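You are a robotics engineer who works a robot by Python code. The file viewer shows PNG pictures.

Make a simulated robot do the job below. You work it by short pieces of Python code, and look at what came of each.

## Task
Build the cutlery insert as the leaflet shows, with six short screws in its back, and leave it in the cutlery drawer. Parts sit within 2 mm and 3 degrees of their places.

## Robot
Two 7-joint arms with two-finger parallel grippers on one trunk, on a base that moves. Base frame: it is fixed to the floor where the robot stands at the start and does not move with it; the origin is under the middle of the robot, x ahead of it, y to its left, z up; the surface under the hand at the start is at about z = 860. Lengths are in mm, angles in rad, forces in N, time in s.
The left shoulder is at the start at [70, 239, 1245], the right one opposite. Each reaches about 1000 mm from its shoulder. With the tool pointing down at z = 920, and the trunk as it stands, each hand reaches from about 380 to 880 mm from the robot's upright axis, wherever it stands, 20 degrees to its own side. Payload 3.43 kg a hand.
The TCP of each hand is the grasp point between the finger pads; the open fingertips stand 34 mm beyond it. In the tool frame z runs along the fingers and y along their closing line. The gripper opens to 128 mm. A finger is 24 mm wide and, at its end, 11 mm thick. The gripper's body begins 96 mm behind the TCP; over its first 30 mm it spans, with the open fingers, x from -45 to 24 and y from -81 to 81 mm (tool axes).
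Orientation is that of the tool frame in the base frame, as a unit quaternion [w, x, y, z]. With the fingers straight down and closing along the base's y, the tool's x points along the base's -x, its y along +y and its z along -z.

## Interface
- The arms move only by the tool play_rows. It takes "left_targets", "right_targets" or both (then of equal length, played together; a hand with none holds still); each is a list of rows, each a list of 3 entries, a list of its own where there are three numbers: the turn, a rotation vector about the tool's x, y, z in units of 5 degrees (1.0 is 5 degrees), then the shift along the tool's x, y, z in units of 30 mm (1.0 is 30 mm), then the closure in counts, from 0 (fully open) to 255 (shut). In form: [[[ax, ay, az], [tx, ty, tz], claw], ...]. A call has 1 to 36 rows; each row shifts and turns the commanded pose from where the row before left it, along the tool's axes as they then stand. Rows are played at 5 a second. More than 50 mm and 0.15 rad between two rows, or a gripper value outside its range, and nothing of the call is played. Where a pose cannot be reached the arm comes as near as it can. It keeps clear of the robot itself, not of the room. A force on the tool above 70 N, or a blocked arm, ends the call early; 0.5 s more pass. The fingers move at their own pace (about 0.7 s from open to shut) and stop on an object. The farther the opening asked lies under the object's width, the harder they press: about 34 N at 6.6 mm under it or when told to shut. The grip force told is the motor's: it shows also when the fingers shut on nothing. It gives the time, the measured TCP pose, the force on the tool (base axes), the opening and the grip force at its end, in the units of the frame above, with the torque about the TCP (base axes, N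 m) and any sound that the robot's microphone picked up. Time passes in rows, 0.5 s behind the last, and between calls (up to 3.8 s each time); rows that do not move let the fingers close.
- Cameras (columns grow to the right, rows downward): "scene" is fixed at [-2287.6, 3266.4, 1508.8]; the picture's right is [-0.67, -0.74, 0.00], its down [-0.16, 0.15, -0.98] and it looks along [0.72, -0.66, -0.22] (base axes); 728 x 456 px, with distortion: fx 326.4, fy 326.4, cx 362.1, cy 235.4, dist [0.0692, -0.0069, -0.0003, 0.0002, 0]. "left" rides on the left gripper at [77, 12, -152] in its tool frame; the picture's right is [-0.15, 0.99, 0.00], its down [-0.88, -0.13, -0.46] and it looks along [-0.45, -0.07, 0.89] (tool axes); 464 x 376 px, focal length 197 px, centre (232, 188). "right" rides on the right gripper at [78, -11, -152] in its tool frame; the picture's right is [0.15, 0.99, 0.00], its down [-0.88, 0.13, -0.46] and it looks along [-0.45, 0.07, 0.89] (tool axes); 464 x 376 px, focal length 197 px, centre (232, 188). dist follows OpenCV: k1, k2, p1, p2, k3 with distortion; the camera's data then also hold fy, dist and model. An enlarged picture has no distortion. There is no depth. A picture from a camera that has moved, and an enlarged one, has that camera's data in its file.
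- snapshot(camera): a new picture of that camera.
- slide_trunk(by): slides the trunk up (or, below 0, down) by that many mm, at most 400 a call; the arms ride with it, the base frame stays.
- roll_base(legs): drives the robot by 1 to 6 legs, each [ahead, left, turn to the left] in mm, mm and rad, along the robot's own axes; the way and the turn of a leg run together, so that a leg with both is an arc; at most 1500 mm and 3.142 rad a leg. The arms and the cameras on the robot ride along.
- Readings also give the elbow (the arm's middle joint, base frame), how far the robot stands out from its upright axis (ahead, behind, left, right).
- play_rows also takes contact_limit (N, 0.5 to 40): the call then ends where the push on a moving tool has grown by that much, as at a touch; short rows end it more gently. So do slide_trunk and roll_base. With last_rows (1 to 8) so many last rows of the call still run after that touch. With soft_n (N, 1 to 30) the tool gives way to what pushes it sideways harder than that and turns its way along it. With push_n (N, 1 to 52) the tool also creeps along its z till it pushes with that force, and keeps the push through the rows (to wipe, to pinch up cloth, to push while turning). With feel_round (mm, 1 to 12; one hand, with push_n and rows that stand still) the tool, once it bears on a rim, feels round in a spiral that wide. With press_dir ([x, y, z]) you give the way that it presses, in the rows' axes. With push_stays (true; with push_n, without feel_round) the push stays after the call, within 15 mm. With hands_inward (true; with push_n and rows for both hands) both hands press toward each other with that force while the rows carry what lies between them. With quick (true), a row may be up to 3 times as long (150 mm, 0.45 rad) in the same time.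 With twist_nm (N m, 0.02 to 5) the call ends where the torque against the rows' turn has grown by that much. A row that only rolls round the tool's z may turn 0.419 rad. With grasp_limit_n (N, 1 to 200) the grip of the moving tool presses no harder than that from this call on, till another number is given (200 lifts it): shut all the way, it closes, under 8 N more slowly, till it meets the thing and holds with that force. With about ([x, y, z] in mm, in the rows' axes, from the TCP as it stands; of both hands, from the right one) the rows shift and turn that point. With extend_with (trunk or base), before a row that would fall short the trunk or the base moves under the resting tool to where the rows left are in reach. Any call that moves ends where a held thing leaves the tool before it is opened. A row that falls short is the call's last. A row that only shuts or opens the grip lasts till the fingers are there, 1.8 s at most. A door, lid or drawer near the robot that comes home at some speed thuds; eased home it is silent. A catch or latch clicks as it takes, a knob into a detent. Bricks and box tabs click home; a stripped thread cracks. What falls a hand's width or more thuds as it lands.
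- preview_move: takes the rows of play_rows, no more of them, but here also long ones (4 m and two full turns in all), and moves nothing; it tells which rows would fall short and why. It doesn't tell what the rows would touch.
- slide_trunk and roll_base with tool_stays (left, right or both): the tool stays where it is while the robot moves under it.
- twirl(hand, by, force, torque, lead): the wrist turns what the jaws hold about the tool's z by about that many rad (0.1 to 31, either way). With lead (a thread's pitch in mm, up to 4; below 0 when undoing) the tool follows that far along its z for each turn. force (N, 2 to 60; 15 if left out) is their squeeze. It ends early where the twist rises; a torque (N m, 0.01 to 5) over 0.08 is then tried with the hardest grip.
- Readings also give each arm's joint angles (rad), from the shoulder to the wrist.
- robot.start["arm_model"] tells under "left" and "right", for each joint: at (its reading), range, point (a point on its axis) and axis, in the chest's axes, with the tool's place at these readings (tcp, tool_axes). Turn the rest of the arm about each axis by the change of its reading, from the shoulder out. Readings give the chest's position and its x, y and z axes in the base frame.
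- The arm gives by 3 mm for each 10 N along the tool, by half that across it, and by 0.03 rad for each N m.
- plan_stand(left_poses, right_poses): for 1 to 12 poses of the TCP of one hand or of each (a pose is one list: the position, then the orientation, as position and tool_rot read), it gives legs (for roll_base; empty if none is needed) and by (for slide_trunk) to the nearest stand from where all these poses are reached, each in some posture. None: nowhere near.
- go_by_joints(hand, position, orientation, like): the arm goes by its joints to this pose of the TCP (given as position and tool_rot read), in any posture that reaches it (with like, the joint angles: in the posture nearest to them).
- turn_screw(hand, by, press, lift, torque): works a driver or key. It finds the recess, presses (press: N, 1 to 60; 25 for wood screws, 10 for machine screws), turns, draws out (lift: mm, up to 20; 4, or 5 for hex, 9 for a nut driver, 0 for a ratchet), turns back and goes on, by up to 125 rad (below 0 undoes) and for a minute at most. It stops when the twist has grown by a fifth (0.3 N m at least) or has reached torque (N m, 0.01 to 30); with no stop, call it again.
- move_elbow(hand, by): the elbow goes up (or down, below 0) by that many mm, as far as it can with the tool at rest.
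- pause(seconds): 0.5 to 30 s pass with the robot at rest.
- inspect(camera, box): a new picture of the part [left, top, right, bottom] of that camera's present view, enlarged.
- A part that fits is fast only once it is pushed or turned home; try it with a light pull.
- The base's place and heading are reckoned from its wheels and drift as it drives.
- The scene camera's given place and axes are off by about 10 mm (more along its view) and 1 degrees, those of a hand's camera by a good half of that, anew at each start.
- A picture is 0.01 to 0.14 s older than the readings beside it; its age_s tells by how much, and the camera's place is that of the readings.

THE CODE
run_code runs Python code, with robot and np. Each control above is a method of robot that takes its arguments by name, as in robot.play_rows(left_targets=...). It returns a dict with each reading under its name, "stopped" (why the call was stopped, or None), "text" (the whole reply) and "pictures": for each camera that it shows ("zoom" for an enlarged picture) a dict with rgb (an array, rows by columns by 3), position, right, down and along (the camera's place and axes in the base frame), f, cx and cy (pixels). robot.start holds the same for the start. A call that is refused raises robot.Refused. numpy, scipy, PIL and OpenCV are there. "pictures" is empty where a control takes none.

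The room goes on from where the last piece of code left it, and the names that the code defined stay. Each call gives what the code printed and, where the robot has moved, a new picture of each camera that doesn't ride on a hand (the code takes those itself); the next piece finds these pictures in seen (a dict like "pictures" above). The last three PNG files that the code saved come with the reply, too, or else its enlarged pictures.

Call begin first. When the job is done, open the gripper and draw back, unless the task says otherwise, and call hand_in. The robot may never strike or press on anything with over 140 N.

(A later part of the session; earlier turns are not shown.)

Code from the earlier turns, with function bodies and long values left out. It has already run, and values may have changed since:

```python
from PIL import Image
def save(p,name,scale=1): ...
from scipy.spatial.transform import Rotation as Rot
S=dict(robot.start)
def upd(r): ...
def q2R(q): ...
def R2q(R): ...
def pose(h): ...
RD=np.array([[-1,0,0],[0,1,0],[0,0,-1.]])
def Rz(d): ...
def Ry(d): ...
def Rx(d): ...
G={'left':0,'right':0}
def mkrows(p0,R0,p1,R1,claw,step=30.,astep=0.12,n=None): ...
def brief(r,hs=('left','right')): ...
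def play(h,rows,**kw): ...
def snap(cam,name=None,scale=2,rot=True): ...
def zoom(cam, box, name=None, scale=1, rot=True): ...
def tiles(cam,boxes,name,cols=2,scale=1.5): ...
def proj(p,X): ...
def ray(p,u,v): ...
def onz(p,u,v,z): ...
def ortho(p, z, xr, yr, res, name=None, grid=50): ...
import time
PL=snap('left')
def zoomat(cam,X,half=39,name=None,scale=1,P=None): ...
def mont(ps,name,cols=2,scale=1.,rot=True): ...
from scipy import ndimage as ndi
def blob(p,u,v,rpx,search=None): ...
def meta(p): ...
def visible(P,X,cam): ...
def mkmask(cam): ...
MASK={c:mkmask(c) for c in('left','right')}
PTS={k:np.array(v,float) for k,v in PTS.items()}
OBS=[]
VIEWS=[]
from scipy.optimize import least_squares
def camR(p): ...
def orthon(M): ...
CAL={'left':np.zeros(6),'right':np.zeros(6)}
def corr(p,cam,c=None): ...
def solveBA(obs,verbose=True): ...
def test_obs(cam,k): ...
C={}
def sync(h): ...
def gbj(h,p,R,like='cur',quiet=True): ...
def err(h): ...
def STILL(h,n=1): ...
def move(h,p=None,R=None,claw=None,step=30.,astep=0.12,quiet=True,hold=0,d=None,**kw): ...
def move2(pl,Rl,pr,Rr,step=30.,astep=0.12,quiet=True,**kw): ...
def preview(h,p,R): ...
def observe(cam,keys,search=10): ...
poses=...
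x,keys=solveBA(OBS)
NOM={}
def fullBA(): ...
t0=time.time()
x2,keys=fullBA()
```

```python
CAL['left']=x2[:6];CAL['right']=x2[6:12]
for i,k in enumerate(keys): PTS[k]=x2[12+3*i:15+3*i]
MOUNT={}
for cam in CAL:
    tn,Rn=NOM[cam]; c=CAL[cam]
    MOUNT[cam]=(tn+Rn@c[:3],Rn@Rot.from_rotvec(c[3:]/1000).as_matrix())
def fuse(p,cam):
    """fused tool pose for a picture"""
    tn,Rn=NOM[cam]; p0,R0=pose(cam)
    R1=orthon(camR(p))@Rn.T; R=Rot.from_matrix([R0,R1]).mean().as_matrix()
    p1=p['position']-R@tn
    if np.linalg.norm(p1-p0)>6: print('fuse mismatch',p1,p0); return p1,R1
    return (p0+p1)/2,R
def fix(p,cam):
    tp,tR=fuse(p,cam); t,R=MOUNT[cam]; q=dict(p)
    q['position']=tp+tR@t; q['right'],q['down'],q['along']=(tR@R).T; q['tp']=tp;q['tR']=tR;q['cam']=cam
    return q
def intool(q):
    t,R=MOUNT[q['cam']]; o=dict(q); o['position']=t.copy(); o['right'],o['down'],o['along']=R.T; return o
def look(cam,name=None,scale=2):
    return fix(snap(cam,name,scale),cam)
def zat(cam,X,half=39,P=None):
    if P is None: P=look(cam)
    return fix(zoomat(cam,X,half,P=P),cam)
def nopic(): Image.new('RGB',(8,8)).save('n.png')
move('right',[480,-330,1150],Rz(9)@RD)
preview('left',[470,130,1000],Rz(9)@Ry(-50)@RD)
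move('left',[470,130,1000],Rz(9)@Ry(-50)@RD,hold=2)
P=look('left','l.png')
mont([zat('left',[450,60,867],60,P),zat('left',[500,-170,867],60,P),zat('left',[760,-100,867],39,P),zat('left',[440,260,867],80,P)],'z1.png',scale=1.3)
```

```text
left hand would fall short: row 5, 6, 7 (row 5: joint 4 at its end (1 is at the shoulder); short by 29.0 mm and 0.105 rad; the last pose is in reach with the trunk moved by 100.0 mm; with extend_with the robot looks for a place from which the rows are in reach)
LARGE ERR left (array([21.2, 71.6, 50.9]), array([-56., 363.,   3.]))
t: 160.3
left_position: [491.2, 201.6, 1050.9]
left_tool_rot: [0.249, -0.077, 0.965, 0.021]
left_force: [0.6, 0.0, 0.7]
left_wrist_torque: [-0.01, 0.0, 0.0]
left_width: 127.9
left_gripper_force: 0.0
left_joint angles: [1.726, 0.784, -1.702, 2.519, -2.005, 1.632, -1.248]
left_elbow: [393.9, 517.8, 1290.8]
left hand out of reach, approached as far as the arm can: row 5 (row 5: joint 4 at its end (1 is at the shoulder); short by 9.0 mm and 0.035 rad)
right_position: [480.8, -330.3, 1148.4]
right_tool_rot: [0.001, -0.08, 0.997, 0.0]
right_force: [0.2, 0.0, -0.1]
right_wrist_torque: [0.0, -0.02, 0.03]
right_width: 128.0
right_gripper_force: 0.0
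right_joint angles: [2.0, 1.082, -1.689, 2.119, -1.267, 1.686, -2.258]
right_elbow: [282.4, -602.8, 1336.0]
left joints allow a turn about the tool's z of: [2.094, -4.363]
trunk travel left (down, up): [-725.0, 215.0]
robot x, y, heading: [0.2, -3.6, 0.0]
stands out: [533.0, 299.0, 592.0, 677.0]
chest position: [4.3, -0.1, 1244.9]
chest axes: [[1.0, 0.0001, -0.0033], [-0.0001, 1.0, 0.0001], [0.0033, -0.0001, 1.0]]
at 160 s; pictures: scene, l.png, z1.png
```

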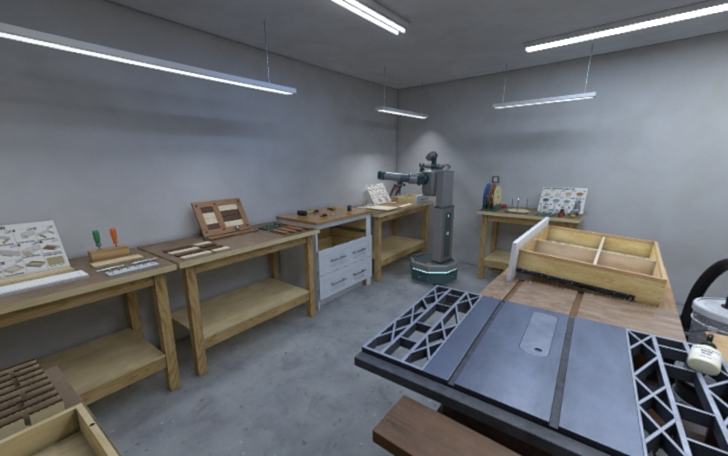

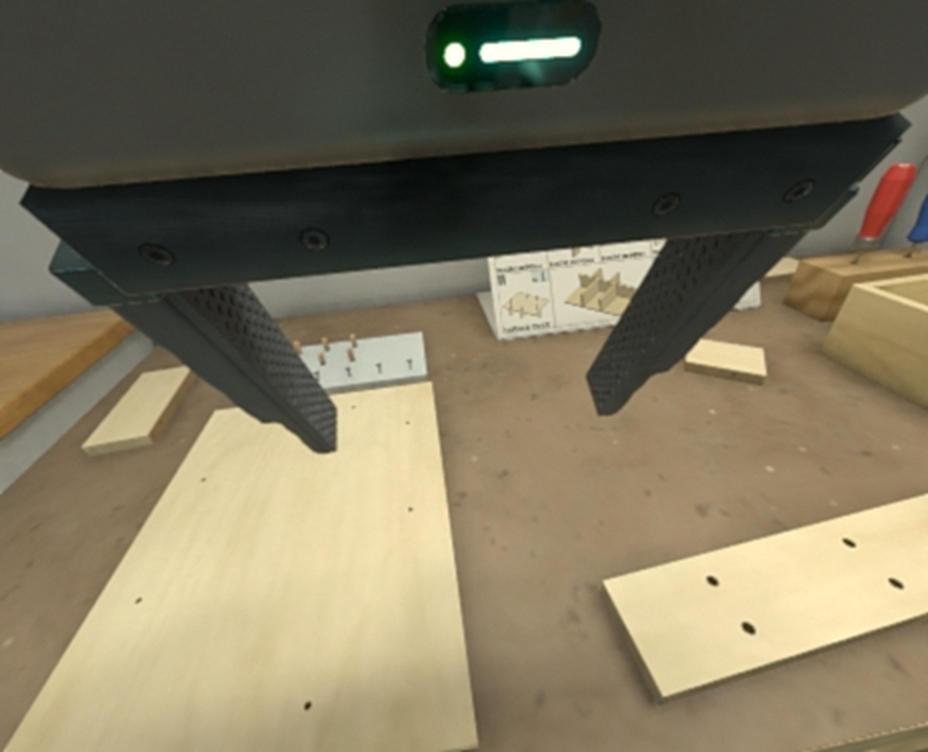

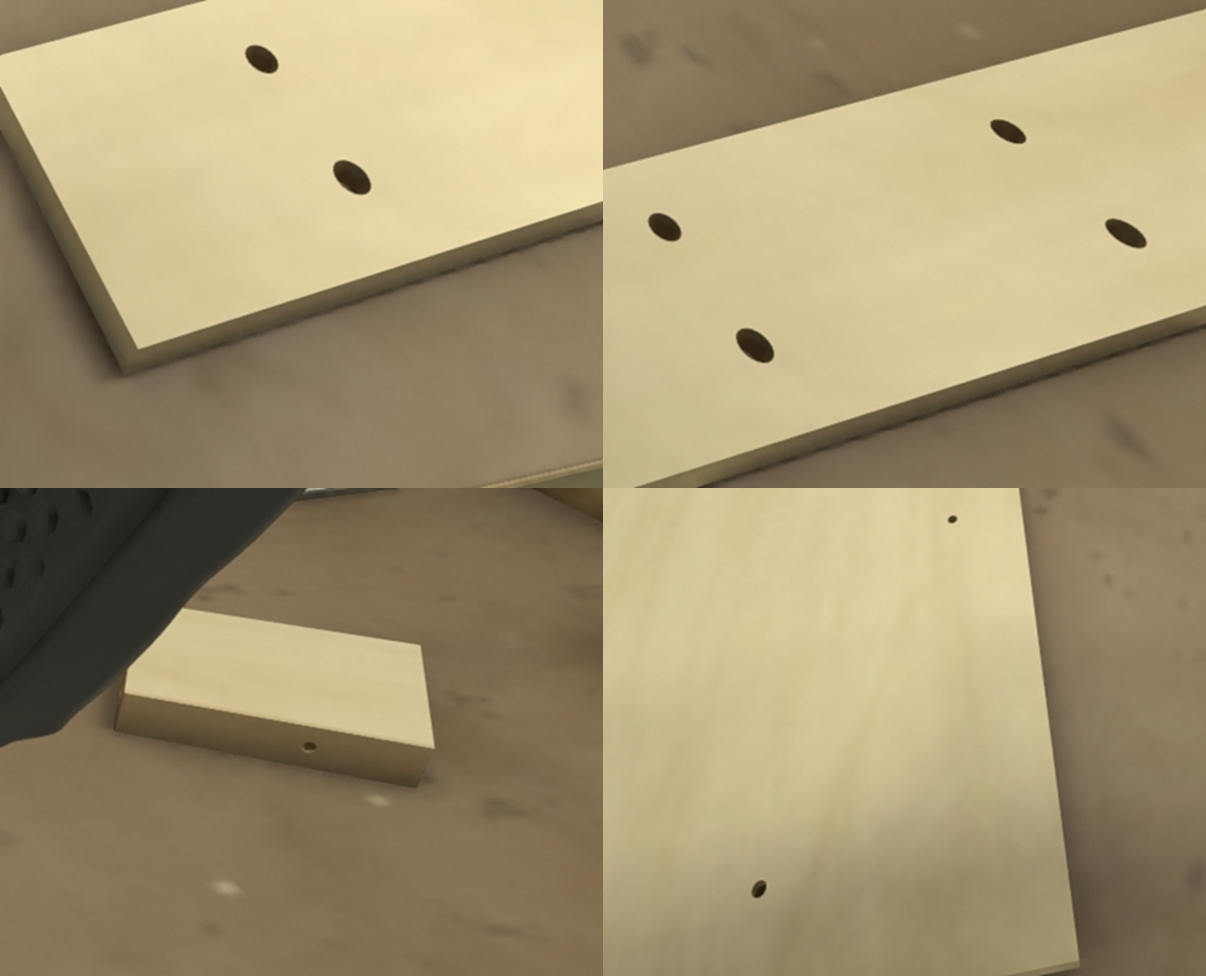

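```python
AM=robot.start['arm_model']
def fk(h,q,joints=False):
    m=AM[h]; R=np.eye(3); t=np.zeros(3); pts=[]
    for i in range(7):
        a=np.array(m['axis'][i]);a=a/np.linalg.norm(a);p=np.array(m['point'][i])
        pts.append(R@p+t)
        Ri=Rot.from_rotvec(a*(q[i]-m['at'][i])).as_matrix()
        t=t+R@(p-Ri@p); R=R@Ri
    P=R@np.array(m['tcp'])+t; Rt=R@orthon(np.array(m['tool_axes']).T)
    return (P,Rt,pts) if joints else (P,Rt)
def chest():
    return np.array(S['chest position']),orthon(np.array(S['chest axes']).T)
def fkw(h,q):
    c,Rc=chest(); P,R,pts=fk(h,q,True); return c+Rc@P,Rc@R,[c+Rc@p for p in pts]
for h in('left','right'):
    P,R,pts=fkw(h,S[h+'_joint angles']); print(P.round(1),S[h+'_position'],np.round(R2q(R),3),S[h+'_tool_rot'],pts[3].round(0),S[h+'_elbow'])
def ik(h,p,R,q0=None,ch=None):
    c,Rc=chest() if ch is None else ch
    pl=Rc.T@(np.array(p,float)-c); Rl=Rc.T@R
    rg=np.array(AM[h]['range']); 
    if q0 is None:q0=S[h+'_joint angles']
    q0=np.clip(q0,rg[:,0]+0.06,rg[:,1]-0.06)
    def f(q):
        P,Rt=fk(h,q); return np.r_[(P-pl)/100,Rot.from_matrix(Rt@Rl.T).as_rotvec()*2,(q-q0)*0.01]
    s=least_squares(f,q0,bounds=(rg[:,0]+0.05,rg[:,1]-0.05),max_nfev=60)
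    e=f(s.x); return s.x,np.linalg.norm(e[:3])*100,np.linalg.norm(e[3:6])/2
class Short(Exception): pass
def check(**t):
    r=robot.preview_move(**{k:v for k,v in t.items()})
    if 'every row is in reach' not in r['text']: raise Short(r['text'])
def move(h,p=None,R=None,claw=None,step=30.,astep=0.12,quiet=True,hold=0,d=None,chk=True,**kw):
    p0,R0=C[h]
    if p is None:p=p0
    if d is not None:p=np.array(p,float)+np.array(d,float)
    if R is None:R=R0
    if chk and (np.linalg.norm(np.array(p)-p0)>8 or np.abs(R-R0).max()>0.03):
        pr=mkrows(p0,R0,p,R,G[h],30,0.12)
        if len(pr)>36: pr=mkrows(p0,R0,p,R,G[h],n=36)
        check(**{h+'_targets':pr})
    if claw is not None: G[h]=claw
    rows=mkrows(p0,R0,p,R,G[h],step,astep)+STILL(h,hold)
    r=play(h,rows,**kw)
    if r['stopped'] or any(k in kw for k in('push_n','soft_n')) or 'out of reach' in r['text']: sync(h)
    else: C[h]=(np.array(p,float),R.copy())
    e=err(h)
    if 'out of reach' in r['text']: print(r['text']); raise Short('fell short')
    if not quiet or r['stopped']: brief(r,(h,)); print('  err',e)
    elif np.abs(e[0]).max()>5 or np.abs(e[1]).max()>25: print('LARGE ERR',h,e); print(r['text'])
    for ln in r['text'].split('\n'):
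        if any(w in ln for w in('sound','heard','click','thud','crack')): print('SOUND',ln)
    return r
gbj('left',[520,220,1100],Rz(9)@RD,quiet=False); print(err('left'))
move('right',[480,-330,1150],Rz(-60)@Ry(-20)@RD,hold=2)
P=look('right','r.png')
ortho(P,0,[-600,900],[-1400,0],2,'o.png',200)
```

```text
[ 486.2  200.7 1053. ] [491.2, 201.6, 1050.9] [ 0.25  -0.077  0.965  0.021] [0.249, -0.077, 0.965, 0.021] [ 392.  518. 1292.] [393.9, 517.8, 1290.8]
[ 475.8 -330.8 1151. ] [480.8, -330.3, 1148.4] [ 0.003 -0.08   0.997  0.   ] [0.001, -0.08, 0.997, 0.0] [ 280. -603. 1337.] [282.4, -602.8, 1336.0]
t=161.9 stopped=None
 left p=[519.6, 222.2, 1099.6] q=[-0.001, -0.075, 0.997, -0.001] F=[0.8, -0.8, 0.3] T=[-0.04, 0.01, -0.02] w=127.9 g=0.0
(array([-0.4,  2.2, -0.4]), array([-2.,  2., -7.]))
at 165 s; pictures: scene, r.png, o.png
```

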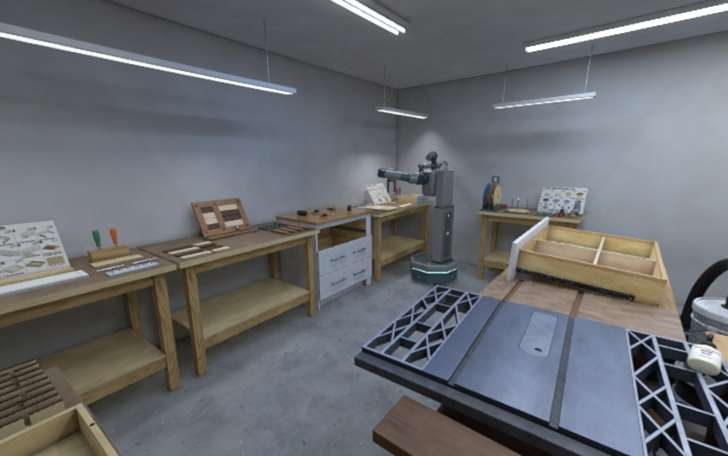

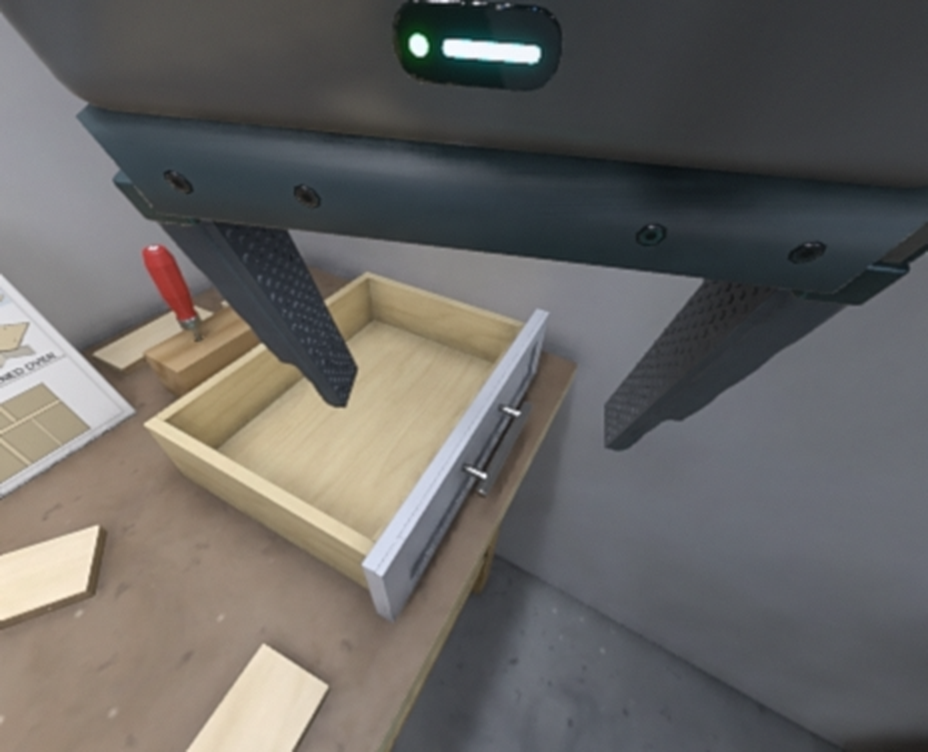

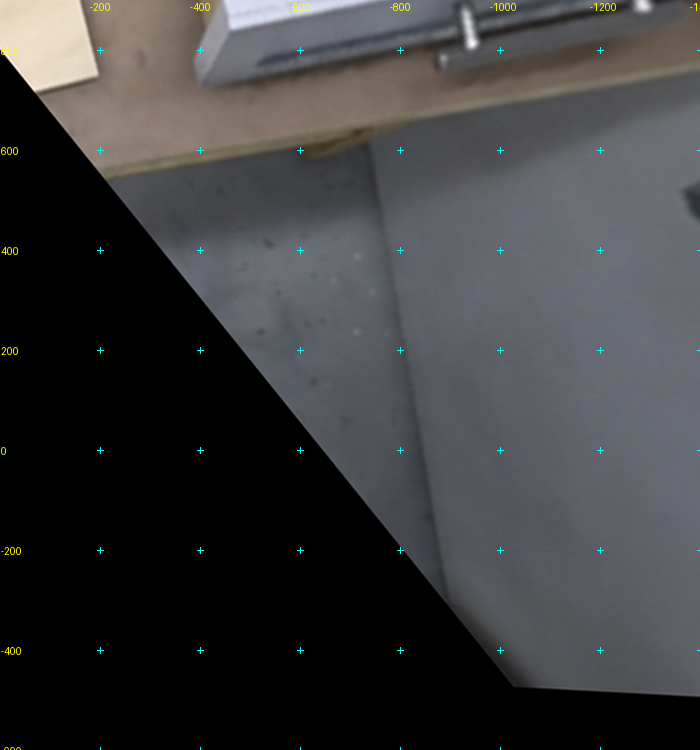

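```python
TH=9.5
def B(u,v,z): return Rz(TH)@np.array([u,v,z],float)
def toB(p): return Rz(-TH)@np.array(p,float)
def gray(p): 
    if 'g' not in p: p['g']=ndi.gaussian_filter(p['rgb'].astype(float).mean(2),0.7)
    return p['g']
def edgepts(p,A,Bb,nrm,srch,n=20,sign=0,t0=0.08,t1=0.92,mask=None):
    """offsets (mm along nrm) of the strongest edge near the 3D segment A-Bb"""
    g=gray(p);H,W=g.shape;out=[]
    ss=np.arange(-srch,srch+1e-6,srch/60)
    for t in np.linspace(t0,t1,n):
        X=A+(Bb-A)*t; uv,zc=proj(p,X+ss[:,None]*nrm)
        if zc.min()<20 or uv[:,0].min()<2 or uv[:,0].max()>W-2 or uv[:,1].min()<2 or uv[:,1].max()>H-2: continue
        if mask is not None and mask[uv[:,1].astype(int),uv[:,0].astype(int)].any(): continue
        pr=ndi.map_coordinates(g,[uv[:,1]-.5,uv[:,0]-.5],order=3,mode='nearest'); gr=np.gradient(pr)
        gr=np.abs(gr) if sign==0 else gr*sign
        k=np.argmax(gr)
        if k<2 or k>len(ss)-3: continue
        lo=k;hi=k
        while lo>0 and gr[lo]>0.5*gr[k]: lo-=1
        while hi<len(ss)-1 and gr[hi]>0.5*gr[k]: hi+=1
        w=np.clip(gr[lo:hi+1]-0.5*gr[k],0,None)
        out.append(X+nrm*(ss[lo:hi+1]*w).sum()/w.sum())
    return np.array(out).reshape(-1,3)
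def rectfit(ps,c,ang,L,W,z,srch=8,fixsize=False):
    """top face: centre c, long axis at ang (deg), bright on darker ground"""
    if isinstance(ps,dict): ps=[ps]
    x=np.array([c[0],c[1],ang,L,W],float)
    for s in(srch,3.):
        a=np.array([np.cos(np.radians(x[2])),np.sin(np.radians(x[2])),0]);b=np.array([-a[1],a[0],0]);c3=np.array([x[0],x[1],z])
        E=[]
        for p in ps:
            m=MASK[p['cam']] if p['f']<200 else None
            for k,(n_,t_,hn,ht) in enumerate([(a,b,x[3]/2,x[4]/2),(-a,b,x[3]/2,x[4]/2),(b,a,x[4]/2,x[3]/2),(-b,a,x[4]/2,x[3]/2)]):
                for q in edgepts(p,c3+n_*hn-t_*ht,c3+n_*hn+t_*ht,n_,s,sign=-1,mask=m,t0=.15,t1=.85): E.append((k,q))
        def res(y):
            a=np.array([np.cos(np.radians(y[2])),np.sin(np.radians(y[2]))]);b=np.array([-a[1],a[0]])
            N=[a,-a,b,-b];Hh=[y[3]/2,y[3]/2,y[4]/2,y[4]/2]
            wt=10 if fixsize else 0.01
            return np.r_[[(q[:2]-y[:2])@N[k]-Hh[k] for k,q in E],(y[3]-L)*wt,(y[4]-W)*wt,(y[:3]-x[:3])*0.001]
        s_=least_squares(res,x,loss='cauchy',f_scale=0.5); x=s_.x
    r=res(x)[:-5]
    print('rect',x.round(2),'n',[sum(1 for k,q in E if k==j) for j in range(4)],'mad',np.median(np.abs(r)).round(2))
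    return x
move('right',[560,-50,1090],Rz(TH)@RD,hold=3)
P=look('right')
sp=rectfit(P,[510,-50],104.1,330,65,875.2)
Z=zat('right',[780,-105,875],50,P)
sd1=rectfit(Z,[783,-108],62,85,65,875.2)
move('right',[650,-50,915],Rz(TH)@RD,claw=255)
r=move('right',[650,-50,885],step=1.5,contact_limit=3,quiet=False);print(r['text'])
nopic()
```

```text
rect [509.28 -50.   104.21 331.19  66.86] n [20, 20, 20, 20] mad 0.07
rect [ 785.22 -103.91   63.35   82.54   65.87] n [20, 20, 20, 20] mad 0.02
t=174.4 stopped=stopped in row 18 (right hand): the force on the tool changed by as much as was asked; the commanded pose now lies on the row's line, as far along as the tool got
 right p=[649.4, -50.3, 894.1] q=[-0.001, -0.083, 0.997, 0.003] F=[-0.5, -0.9, 0.7] T=[-0.04, 0.01, 0.02] w=0.0 g=25.4
  right joints allow a turn about the tool's z of: [5.061, -0.698]
  stopped in row 18 (right hand): the force on the tool changed by as much as was asked; the commanded pose now lies on the row's line, as far along as the tool got
  err (array([0., 0., 0.]), array([0., 0., 0.]))
t: 174.4
left_position: [519.9, 221.2, 1099.9]
left_tool_rot: [0.0, -0.076, 0.997, -0.001]
left_force: [0.4, -0.4, 0.6]
left_wrist_torque: [0.01, 0.01, 0.0]
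left_width: 127.9
left_gripper_force: 0.1
left_joint angles: [1.808, 0.819, -1.613, 2.066, -1.368, 1.607, -1.738]
left_elbow: [380.4, 531.0, 1314.9]
right_position: [649.4, -50.3, 894.1]
right_tool_rot: [-0.001, -0.083, 0.997, 0.003]
right_force: [-0.5, -0.9, 0.7]
right_wrist_torque: [-0.04, 0.01, 0.02]
right_width: 0.0
right_gripper_force: 25.4
right_joint angles: [1.522, 0.307, -1.803, 1.464, -1.592, 1.316, -2.143]
right_elbow: [487.4, -340.2, 1217.7]
right joints allow a turn about the tool's z of: [5.061, -0.698]
trunk travel left (down, up): [-725.0, 215.0]
robot x, y, heading: [0.2, -3.6, 0.0]
stands out: [702.0, 299.0, 601.0, 416.0]
chest position: [5.4, 1.9, 1243.6]
chest axes: [[1.0, 0.0001, -0.0045], [-0.0001, 1.0, -0.0009], [0.0045, 0.0009, 1.0]]
stopped in row 18 (right hand): the force on the tool changed by as much as was asked; the commanded pose now lies on the row's line, as far along as the tool got
at 174 s; pictures: scene, n.png
```

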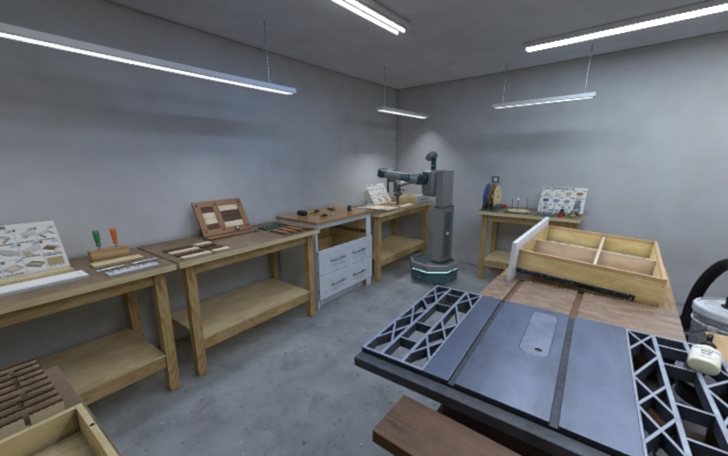

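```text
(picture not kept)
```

```python
def cl(w): return int(round(255*(1-w/128)))
def move(h,p=None,R=None,claw=None,step=30.,astep=0.12,quiet=True,hold=0,d=None,chk=True,**kw):
    p0,R0=C[h]
    if p is None:p=p0
    p=np.array(p,float)
    if d is not None:p=p+np.array(d,float)
    if R is None:R=R0
    if chk and (np.linalg.norm(p-p0)>8 or np.abs(R-R0).max()>0.03):
        pr=mkrows(p0,R0,p,R,G[h],30,0.12)
        if len(pr)>36: pr=mkrows(p0,R0,p,R,G[h],n=36)
        check(**{h+'_targets':pr})
    if claw is not None: G[h]=claw
    rows=mkrows(p0,R0,p,R,G[h],step,astep)+STILL(h,hold)
    r=play(h,rows,**kw)
    soft=any(k in kw for k in('push_n','soft_n'))
    if r['stopped'] and "on the row's line" in r['stopped'] and not soft and np.abs(R-R0).max()<1e-6:
        dd=(p-p0)/np.linalg.norm(p-p0); C[h]=(p0+dd*((pose(h)[0]-p0)@dd),R0)
    elif r['stopped'] or soft or 'out of reach' in r['text']: sync(h)
    else: C[h]=(p,R.copy())
    e=err(h)
    if 'out of reach' in r['text']: print(r['text']); raise Short('fell short')
    if not quiet or r['stopped']: rep(r,h)
    elif np.abs(e[0]).max()>5 or np.abs(e[1]).max()>25: print('LARGE ERR'); rep(r,h)
    else: sounds(r)
    return r
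def sounds(r):
    for ln in r['text'].split('\n'):
        if any(w in ln for w in('sound','heard','click','thud','crack','microphone')): print('SOUND',ln)
STD=('t:','left_','right_','trunk travel','robot x','stands out','chest ','left joints allow','right joints allow')
def rep(r,h):
    print('[%s t=%.0f] p=%s err=%s %s F=%s T=%s w=%s g=%s'%(h,r['t'],r[h+'_position'],*err(h),r.get(h+'_mean force',r[h+'_force']),r[h+'_wrist_torque'],r[h+'_width'],r[h+'_gripper_force']))
    for ln in r['text'].split('\n'):
        if not ln.startswith(STD): print('   ',ln[:400])
def grip(h,claw,n=3,quiet=False,**kw):
    G[h]=claw; r=play(h,STILL(h,n),**kw)
    if r['stopped']: sync(h)
    if not quiet or r['stopped']: rep(r,h)
    return r
move('right',d=[0,0,60])
grip('right',cl(100),quiet=True)
a_sp=np.array([np.cos(np.radians(sp[2])),np.sin(np.radians(sp[2])),0])
gp=np.array([sp[0],sp[1],0])-a_sp*20
Rg=Rz(sp[2]-180)@RD
gbj('right',gp+[0,0,960],Rg,quiet=False)
move('right',gp+[0,0,915],hold=2)
P=look('right','r.png')
print(rectfit(P,sp[:2],sp[2],331,66,875.2,fixsize=True))
```

```text
t=179.9 stopped=None
 right p=[514.2, -69.3, 959.9] q=[-0.001, 0.613, 0.79, -0.001] F=[0.6, -0.2, 0.5] T=[-0.04, -0.01, 0.02] w=99.6 g=0.0
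rect [509.72 -49.89 104.22 331.    66.03] n [0, 0, 18, 19] mad 0.15
[509.7187415  -49.88522947 104.22089303 331.          66.03060375]
at 181 s; pictures: scene, r.png
```

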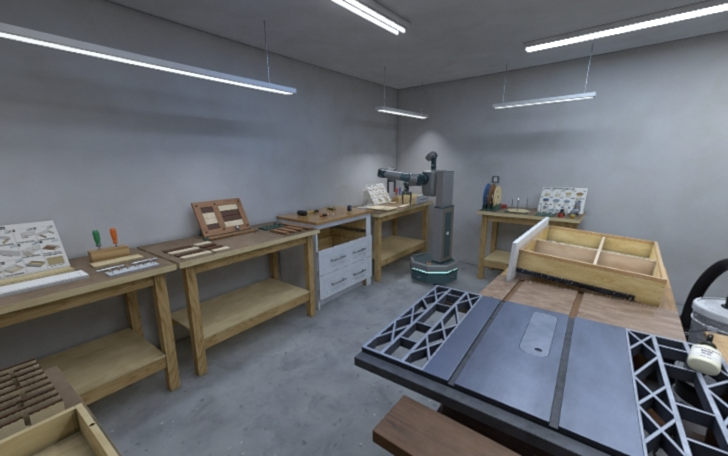

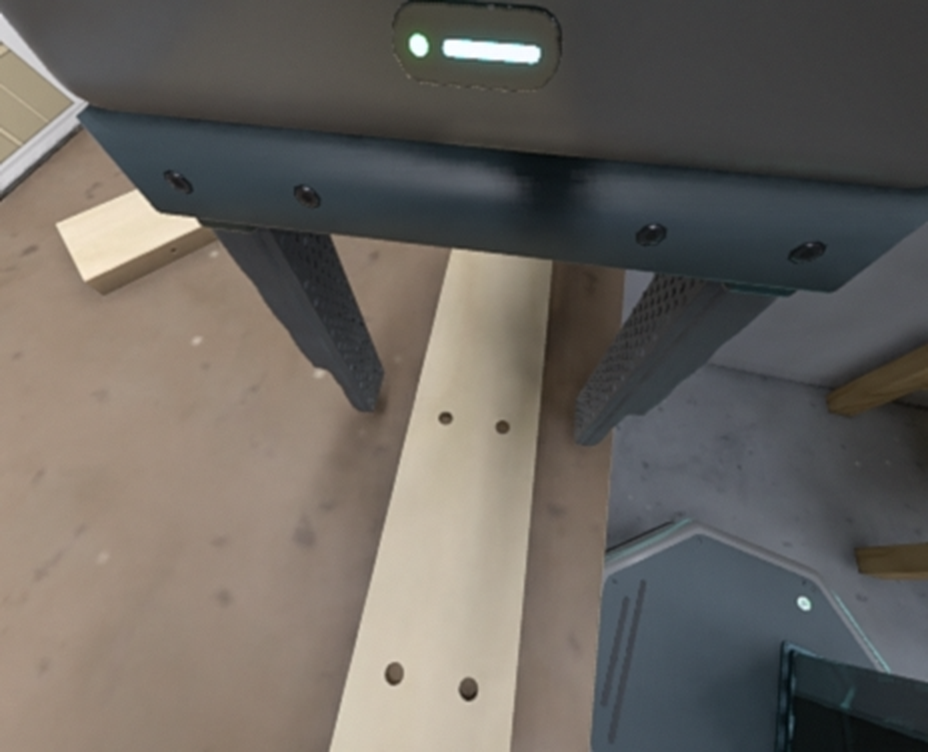

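```python
move('right',gp+[0,0,896.3],step=5,contact_limit=6,quiet=False)
grip('right',cl(72),n=2,quiet=True)
grip('right',255,n=4)
move('right',d=[0,0,30],step=10,hold=3,quiet=False)
move('right',d=[0,0,120],hold=3,quiet=False)
P=look('right','r.png')
```

```text
[right t=182] p=[513.0, -70.1, 897.3] err=[-1.2 -0.7  1. ] [1. 4. 3.] F=[-0.1, -0.1, 0.8] T=[0.02, 0.02, -0.01] w=99.6 g=0.1
[right t=184] p=[513.3, -69.8, 897.6] err=[-0.9 -0.4  1.3] [ 1.  2. -1.] F=[0.18, 0.0, 0.29] T=[0.02, -0.07, 0.04] w=65.6 g=33.9
[right t=186] p=[514.0, -69.5, 927.2] err=[-0.2 -0.1  0.9] [-2.  4.  0.] F=[0.31, 0.02, -2.09] T=[-0.03, 0.0, -0.02] w=65.6 g=34.0
[right t=187] p=[514.8, -70.9, 1048.1] err=[ 0.6 -1.5  1.8] [-3.  2.  0.] F=[-0.22, -0.22, -1.41] T=[-0.05, 0.0, -0.01] w=65.6 g=34.0
at 187 s; pictures: scene, r.png
```

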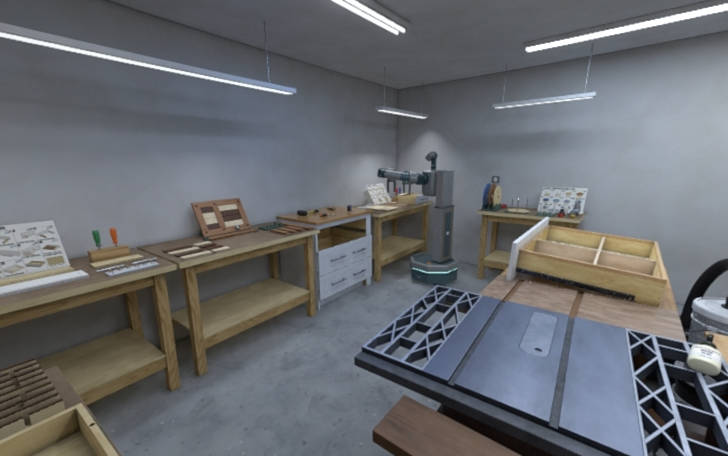

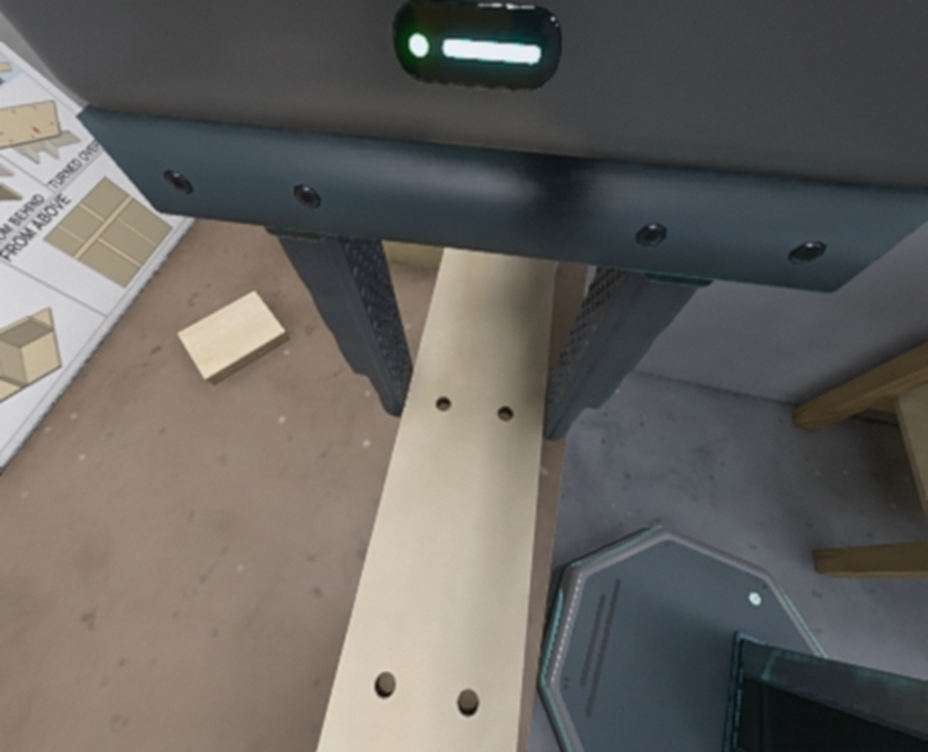

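```python
RRh=Rx(90)@Rz(-90)@RD; RLh=Rx(-90)@Rz(90)@RD
move('left',[560,300,1150],Rz(90)@RD)
move('left',[600,230,1160],RLh,quiet=False)
move('right',[580,-30,1120],Rz(-90)@RD,astep=0.08)
print(ik('right',[600,0,1120],RRh))
move('right',[600,0,1120],RRh,astep=0.06,hold=3,quiet=False)
print(S['right_elbow'],S['right_joint angles'],S['left_joint angles'],S['stands out'])
P=look('left','l.png');P2=look('right','r.png')
```

```text
[left t=194] p=[602.3, 231.3, 1160.1] err=[2.3 1.3 0.1] [ 5.  1. -5.] F=[0.1, 0.3, 0.0] T=[-0.03, -0.01, 0.04] w=127.9 g=0.0
(array([ 0.7216446 ,  0.46026549, -0.57632973,  1.74798429, -1.13252219,
        0.97737919, -0.94698442]), np.float64(0.012844152751192892), np.float64(8.02137977383282e-05))
[right t=202] p=[600.4, 0.2, 1119.2] err=[ 0.4  0.2 -0.8] [-1.  3.  3.] F=[-0.01, 0.15, -1.84] T=[-0.08, 0.0, 0.03] w=65.5 g=33.6
[355.9, -442.4, 1005.3] [0.789, 0.546, -0.719, 1.765, -1.011, 0.864, -1.012] [1.168, 1.068, -1.223, 1.604, -0.187, 1.073, -1.583] [684.0, 299.0, 679.0, 529.0]
at 202 s; pictures: scene, l.png, r.png
```

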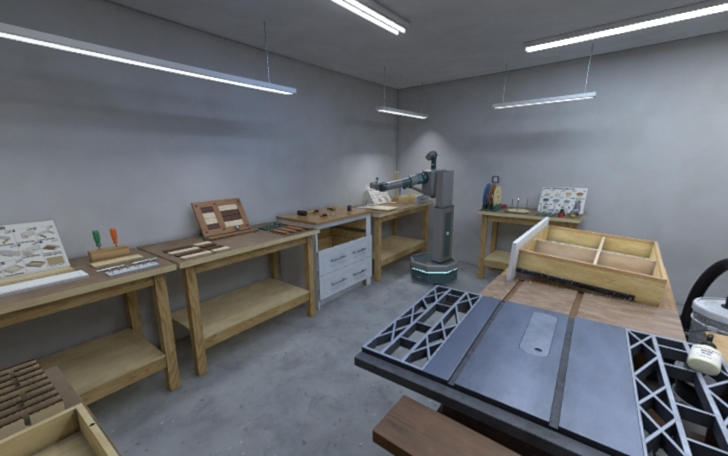

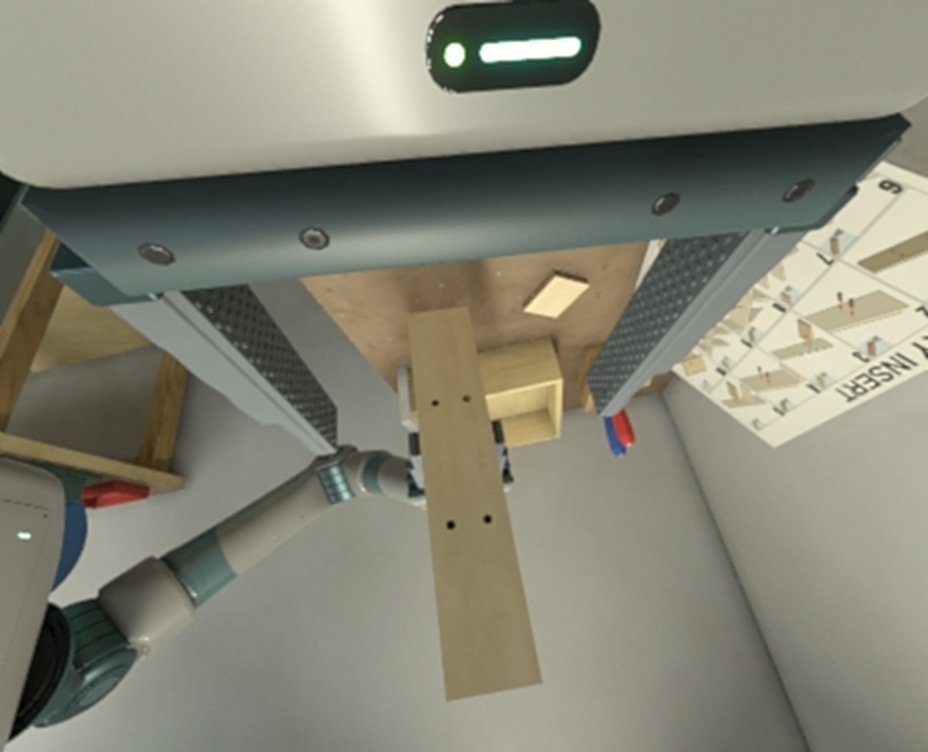

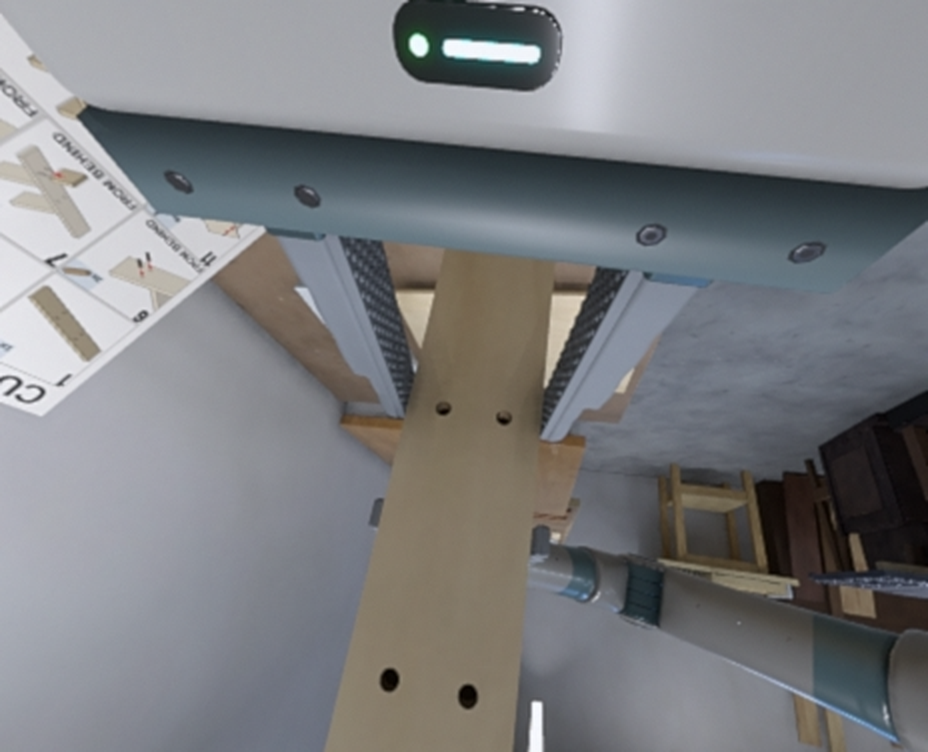

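```python
def unrot(uv): return 464-uv[0]/2,376-uv[1]/2
def zpix(cam,u,v,half=39):
    hv=half*376/464
    u=min(max(u,half),464-half);v=min(max(v,hv),376-hv)
    return fix(robot.inspect(camera=cam,box=[float(u-half),float(v-hv),float(u+half),float(v+hv)])['pictures']['zoom'],cam)
def holeray(cam,P,uv2,rmm,dist):
    u,v=unrot(uv2); Z=zpix(cam,u,v); X=P['position']+ray(P,u,v)*dist
    (uu,vv),zc=proj(Z,X); b=blob(Z,uu,vv,rmm*Z['f']/zc,25)
    return Z,b
def pnp(obs,model,p0,R0):
    def res(x):
        R=Rot.from_rotvec(x[3:]).as_matrix()@R0; out=[]
        for (Z,b),m in zip(obs,model):
            uv,zc=proj(Z,x[:3]+R@np.array(m,float)); out+=list((uv-np.array(b[:2]))*zc/Z['f'])
        return np.array(out)
    s=least_squares(res,np.r_[p0,0,0,0]); 
    print('pnp rms',np.sqrt((s.fun**2).mean()).round(3))
    return s.x[:3],Rot.from_rotvec(s.x[3:]).as_matrix()@R0
ob=[holeray('left',P,uv,4,350) for uv in[(435,403),(467,399),(450,525),(488,519)]]
pp,RR=pnp(ob,[[-15,0,-55],[15,0,-55],[-15,0,55],[15,0,55]],[600,36,1140],np.eye(3)); print(pp.round(1),np.degrees(Rot.from_matrix(RR).as_rotvec()).round(2))
ob=[holeray('right',P2,uv,4,170) for uv in[(443,409),(504,418),(390,680),(468,696)]]
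pp2,RR2=pnp(ob,[[15,0,-15],[-15,0,-15],[15,0,95],[-15,0,95]],[600,21,1140],np.eye(3)); print(pp2.round(1),np.degrees(Rot.from_matrix(RR2).as_rotvec()).round(2))
mont([zat('left',[600,30,1120],39,P),zat('right',[600,30,1120],70,P2)],'z1.png',scale=1.3)
```

```text
pnp rms 0.003
[ 599.7   43.4 1139.5] [-2.2   0.3   0.44]
pnp rms 0.029
[ 599.5   28.7 1140.3] [-2.12  0.35  0.29]
at 202 s; pictures: z1.png
```

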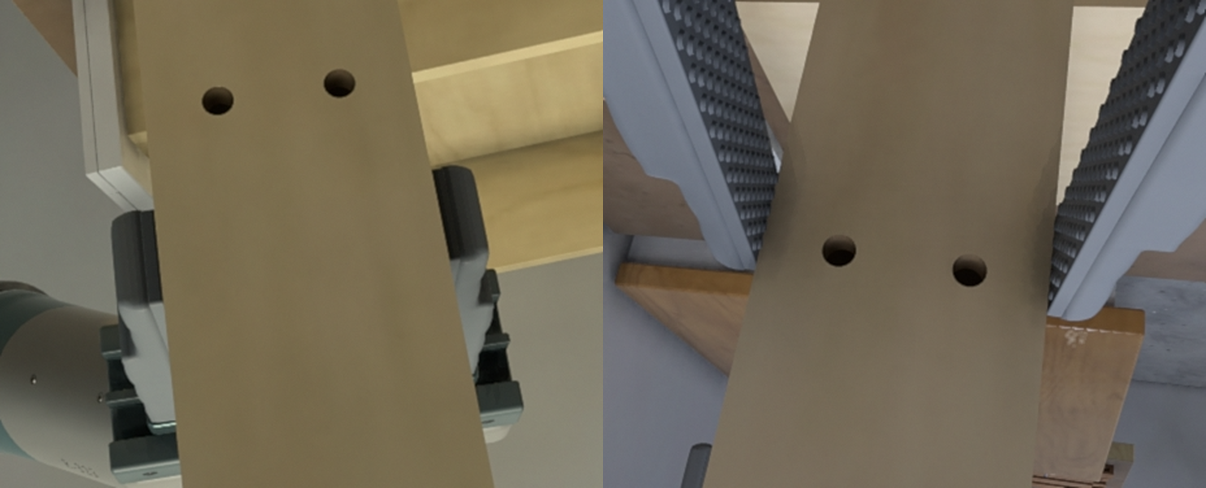

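```python
grip('left',cl(95),n=1,quiet=True)
Rl=Rx(-2.15)@RLh
move('left',[599.6,100,1150],Rl)
move('left',[599.6,62.5,1151],Rl,step=8,contact_limit=4,quiet=False)
grip('left',cl(72),n=2,quiet=True)
r=grip('left',255,n=4); rep(r,'right')
Pa=look('left','l.png')
r=grip('right',cl(100),n=4)
move('right',d=[0,-80,0])
Pb=look('left','l2.png')
```

```text
[left t=206] p=[600.2, 61.2, 1151.7] err=[ 0.6 -1.3  0.7] [ 4. -2. -4.] F=[-0.3, 0.1, 0.4] T=[0.01, -0.03, -0.01] w=95.0 g=0.1
[left t=208] p=[600.0, 61.1, 1151.5] err=[ 0.4 -1.4  0.5] [ 2. -0. -8.] F=[-0.14, -0.56, 0.06] T=[-0.01, -0.02, 0.02] w=65.4 g=34.0
[right t=208] p=[599.3, 0.0, 1119.4] err=[-0.7  0.  -0.6] [-2.  4.  2.] F=[0.36, 0.53, -2.16] T=[-0.11, 0.05, -0.06] w=65.5 g=33.9
[right t=210] p=[599.3, -0.2, 1118.6] err=[-0.7 -0.2 -1.4] [-1.  3.  5.] F=[0.35, 0.16, -0.49] T=[0.0, 0.02, -0.02] w=99.5 g=0.0
at 211 s; pictures: scene, l.png, l2.png
```

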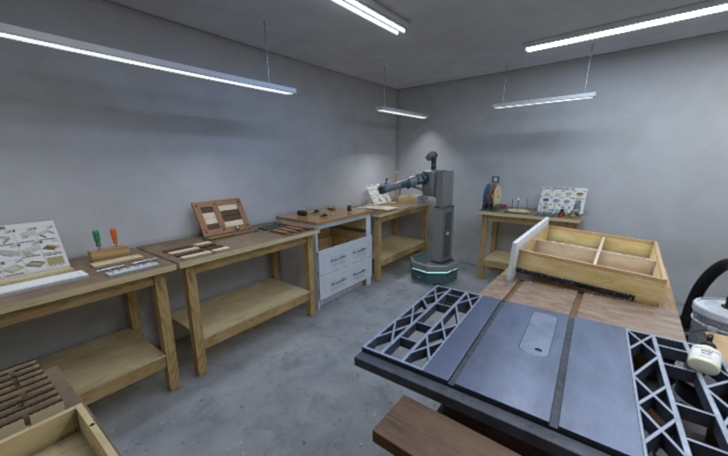

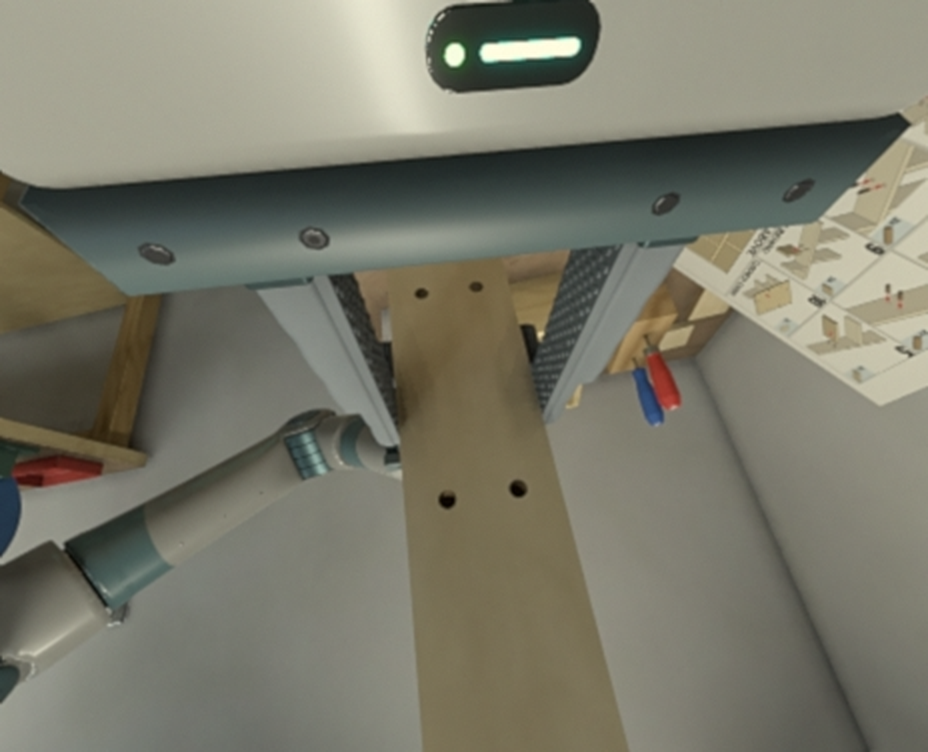

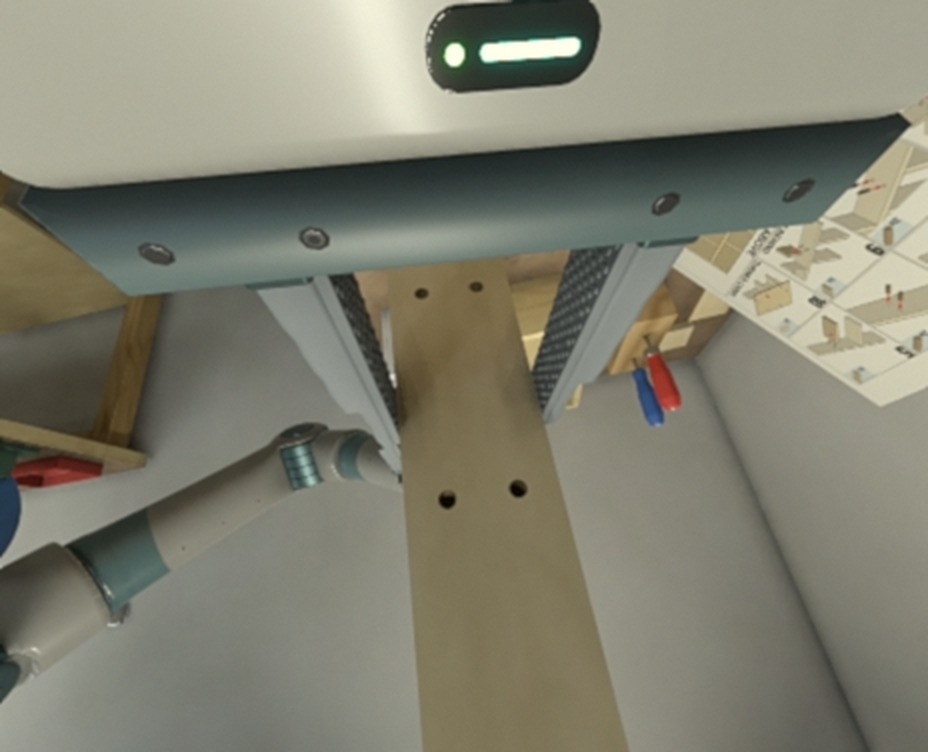

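```python
def inhand(cam,model,p0,R0,rmm=4):
    P=look(cam); ob=[];ms=[]
    for m in model:
        X=P['tp']+P['tR']@(p0+R0@np.array(m,float))
        Z=intool(zat(cam,X,39,P)); (u,v),zc=proj(Z,p0+R0@np.array(m,float)); b=blob(Z,u,v,rmm*Z['f']/zc,8*Z['f']/zc)
        if b is not None: ob.append((Z,b));ms.append(m)
    p,R=pnp(ob,ms,p0,R0); print(len(ms),'in hand',p.round(2),np.degrees(Rot.from_matrix(R).as_rotvec()).round(2),'t',S['t']); return p,R
FR=[[-55,-15,0],[-55,15,0],[55,-15,0],[55,15,0]]
ih=inhand('left',FR,np.array([-11,0,19.]),np.eye(3))
move('right',[560,-250,1180],Rx(45)@Rz(-90)@RD)
move('right',[520,-330,1180],Rz(-60)@RD)
print(S['right_elbow'],S['stands out'])
ih=inhand('left',FR,*ih)
move('left',B(540,-90,1060),Rz(TH)@RLh,astep=0.06,step=15)
ih=inhand('left',FR,*ih); print(S['left_elbow'])
move('left',B(540,-111,1020),Rz(TH)@Rx(-45)@Rz(90)@RD,astep=0.06,step=15)
ih=inhand('left',FR,*ih)
move('left',B(540,-111,930),Rz(TH+90)@RD,astep=0.06,step=15)
ih=inhand('left',FR,*ih)
nopic()
```

```text
pnp rms 0.014
4 in hand [-10.84  -0.14  17.91] [ 0.37  0.44 -0.34] t 211.1
[328.4, -580.9, 1293.3] [666.0, 299.0, 619.0, 662.0]
pnp rms 0.012
4 in hand [-10.82  -0.14  17.87] [ 0.39  0.43 -0.32] t 216.0
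pnp rms 0.013
4 in hand [-10.85  -0.19  18.03] [ 0.63  0.51 -0.27] t 218.4
[340.5, 528.6, 1077.7]
pnp rms 0.0
4 in hand [-10.92  -0.18  17.82] [ 0.63  0.15 -0.29] t 222.3
pnp rms 0.003
4 in hand [-10.89  -0.19  17.86] [ 0.6   0.13 -0.28] t 226.3
at 226 s; pictures: scene, n.png
```

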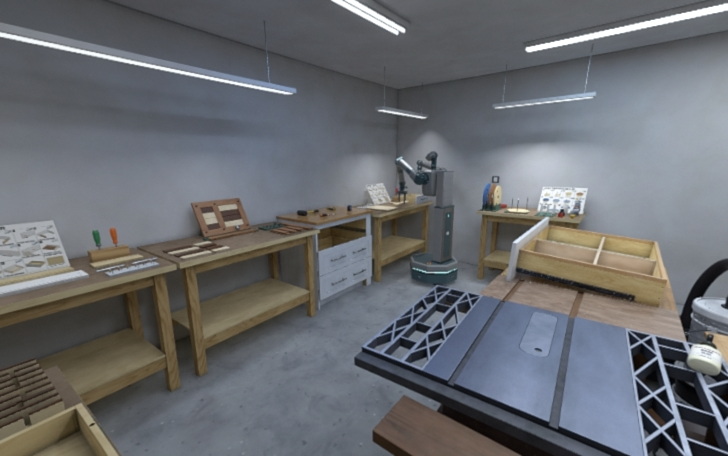

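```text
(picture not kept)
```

```python
move('left',B(540,-111,900),step=10)
move('left',B(540,-111,889),step=1.5,contact_limit=3,quiet=False)
grip('left',cl(90),n=4)
move('left',B(540,-111,990))
gbj('left',B(530,-100,1000),Rz(TH)@RD)
def measure_holes(cam,pts,rmm=4,srch=8,P=None):
    if P is None: P=look(cam)
    out=[]
    for X in pts:
        X=np.array(X,float); Z=zat(cam,X,39,P); (u,v),zc=proj(Z,X); b=blob(Z,u,v,rmm*Z['f']/zc,srch*Z['f']/zc)
        out.append(None if b is None else onz(Z,b[0],b[1],X[2]))
    return out
H=[B(540+a,-100+b,875.2) for b in(55,-55) for a in(-15,15)]
H=measure_holes('left',H); print([toB(h).round(2) for h in H])
P=look('left','l.png')
move('left',[740,400,1020],Rz(TH)@RD,hold=2)
P=look('left'); ortho(P,870,[680,900],[240,700],0.4,'o.png',20)
```

```text
[left t=230] p=[551.7, -21.1, 893.5] err=[ 0.8 -0.7  0. ] [ 1.  2. -4.] F=[-0.1, 1.5, 0.5] T=[-0.04, 0.04, -0.02] w=65.4 g=34.1
    stopped in row 8 (left hand): the force on the tool changed by as much as was asked; the commanded pose now lies on the row's line, as far along as the tool got
[left t=232] p=[551.3, -21.0, 893.6] err=[ 0.4 -0.6  0.1] [ 1.  2. -4.] F=[-0.18, 0.12, -0.02] T=[0.01, 0.01, -0.01] w=89.6 g=0.0
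[array([524.18, -45.76, 875.2 ]), array([554.19, -45.72, 875.2 ]), array([ 524.23, -155.86,  875.2 ]), array([ 554.29, -155.84,  875.2 ])]
at 240 s; pictures: scene, l.png, o.png
```

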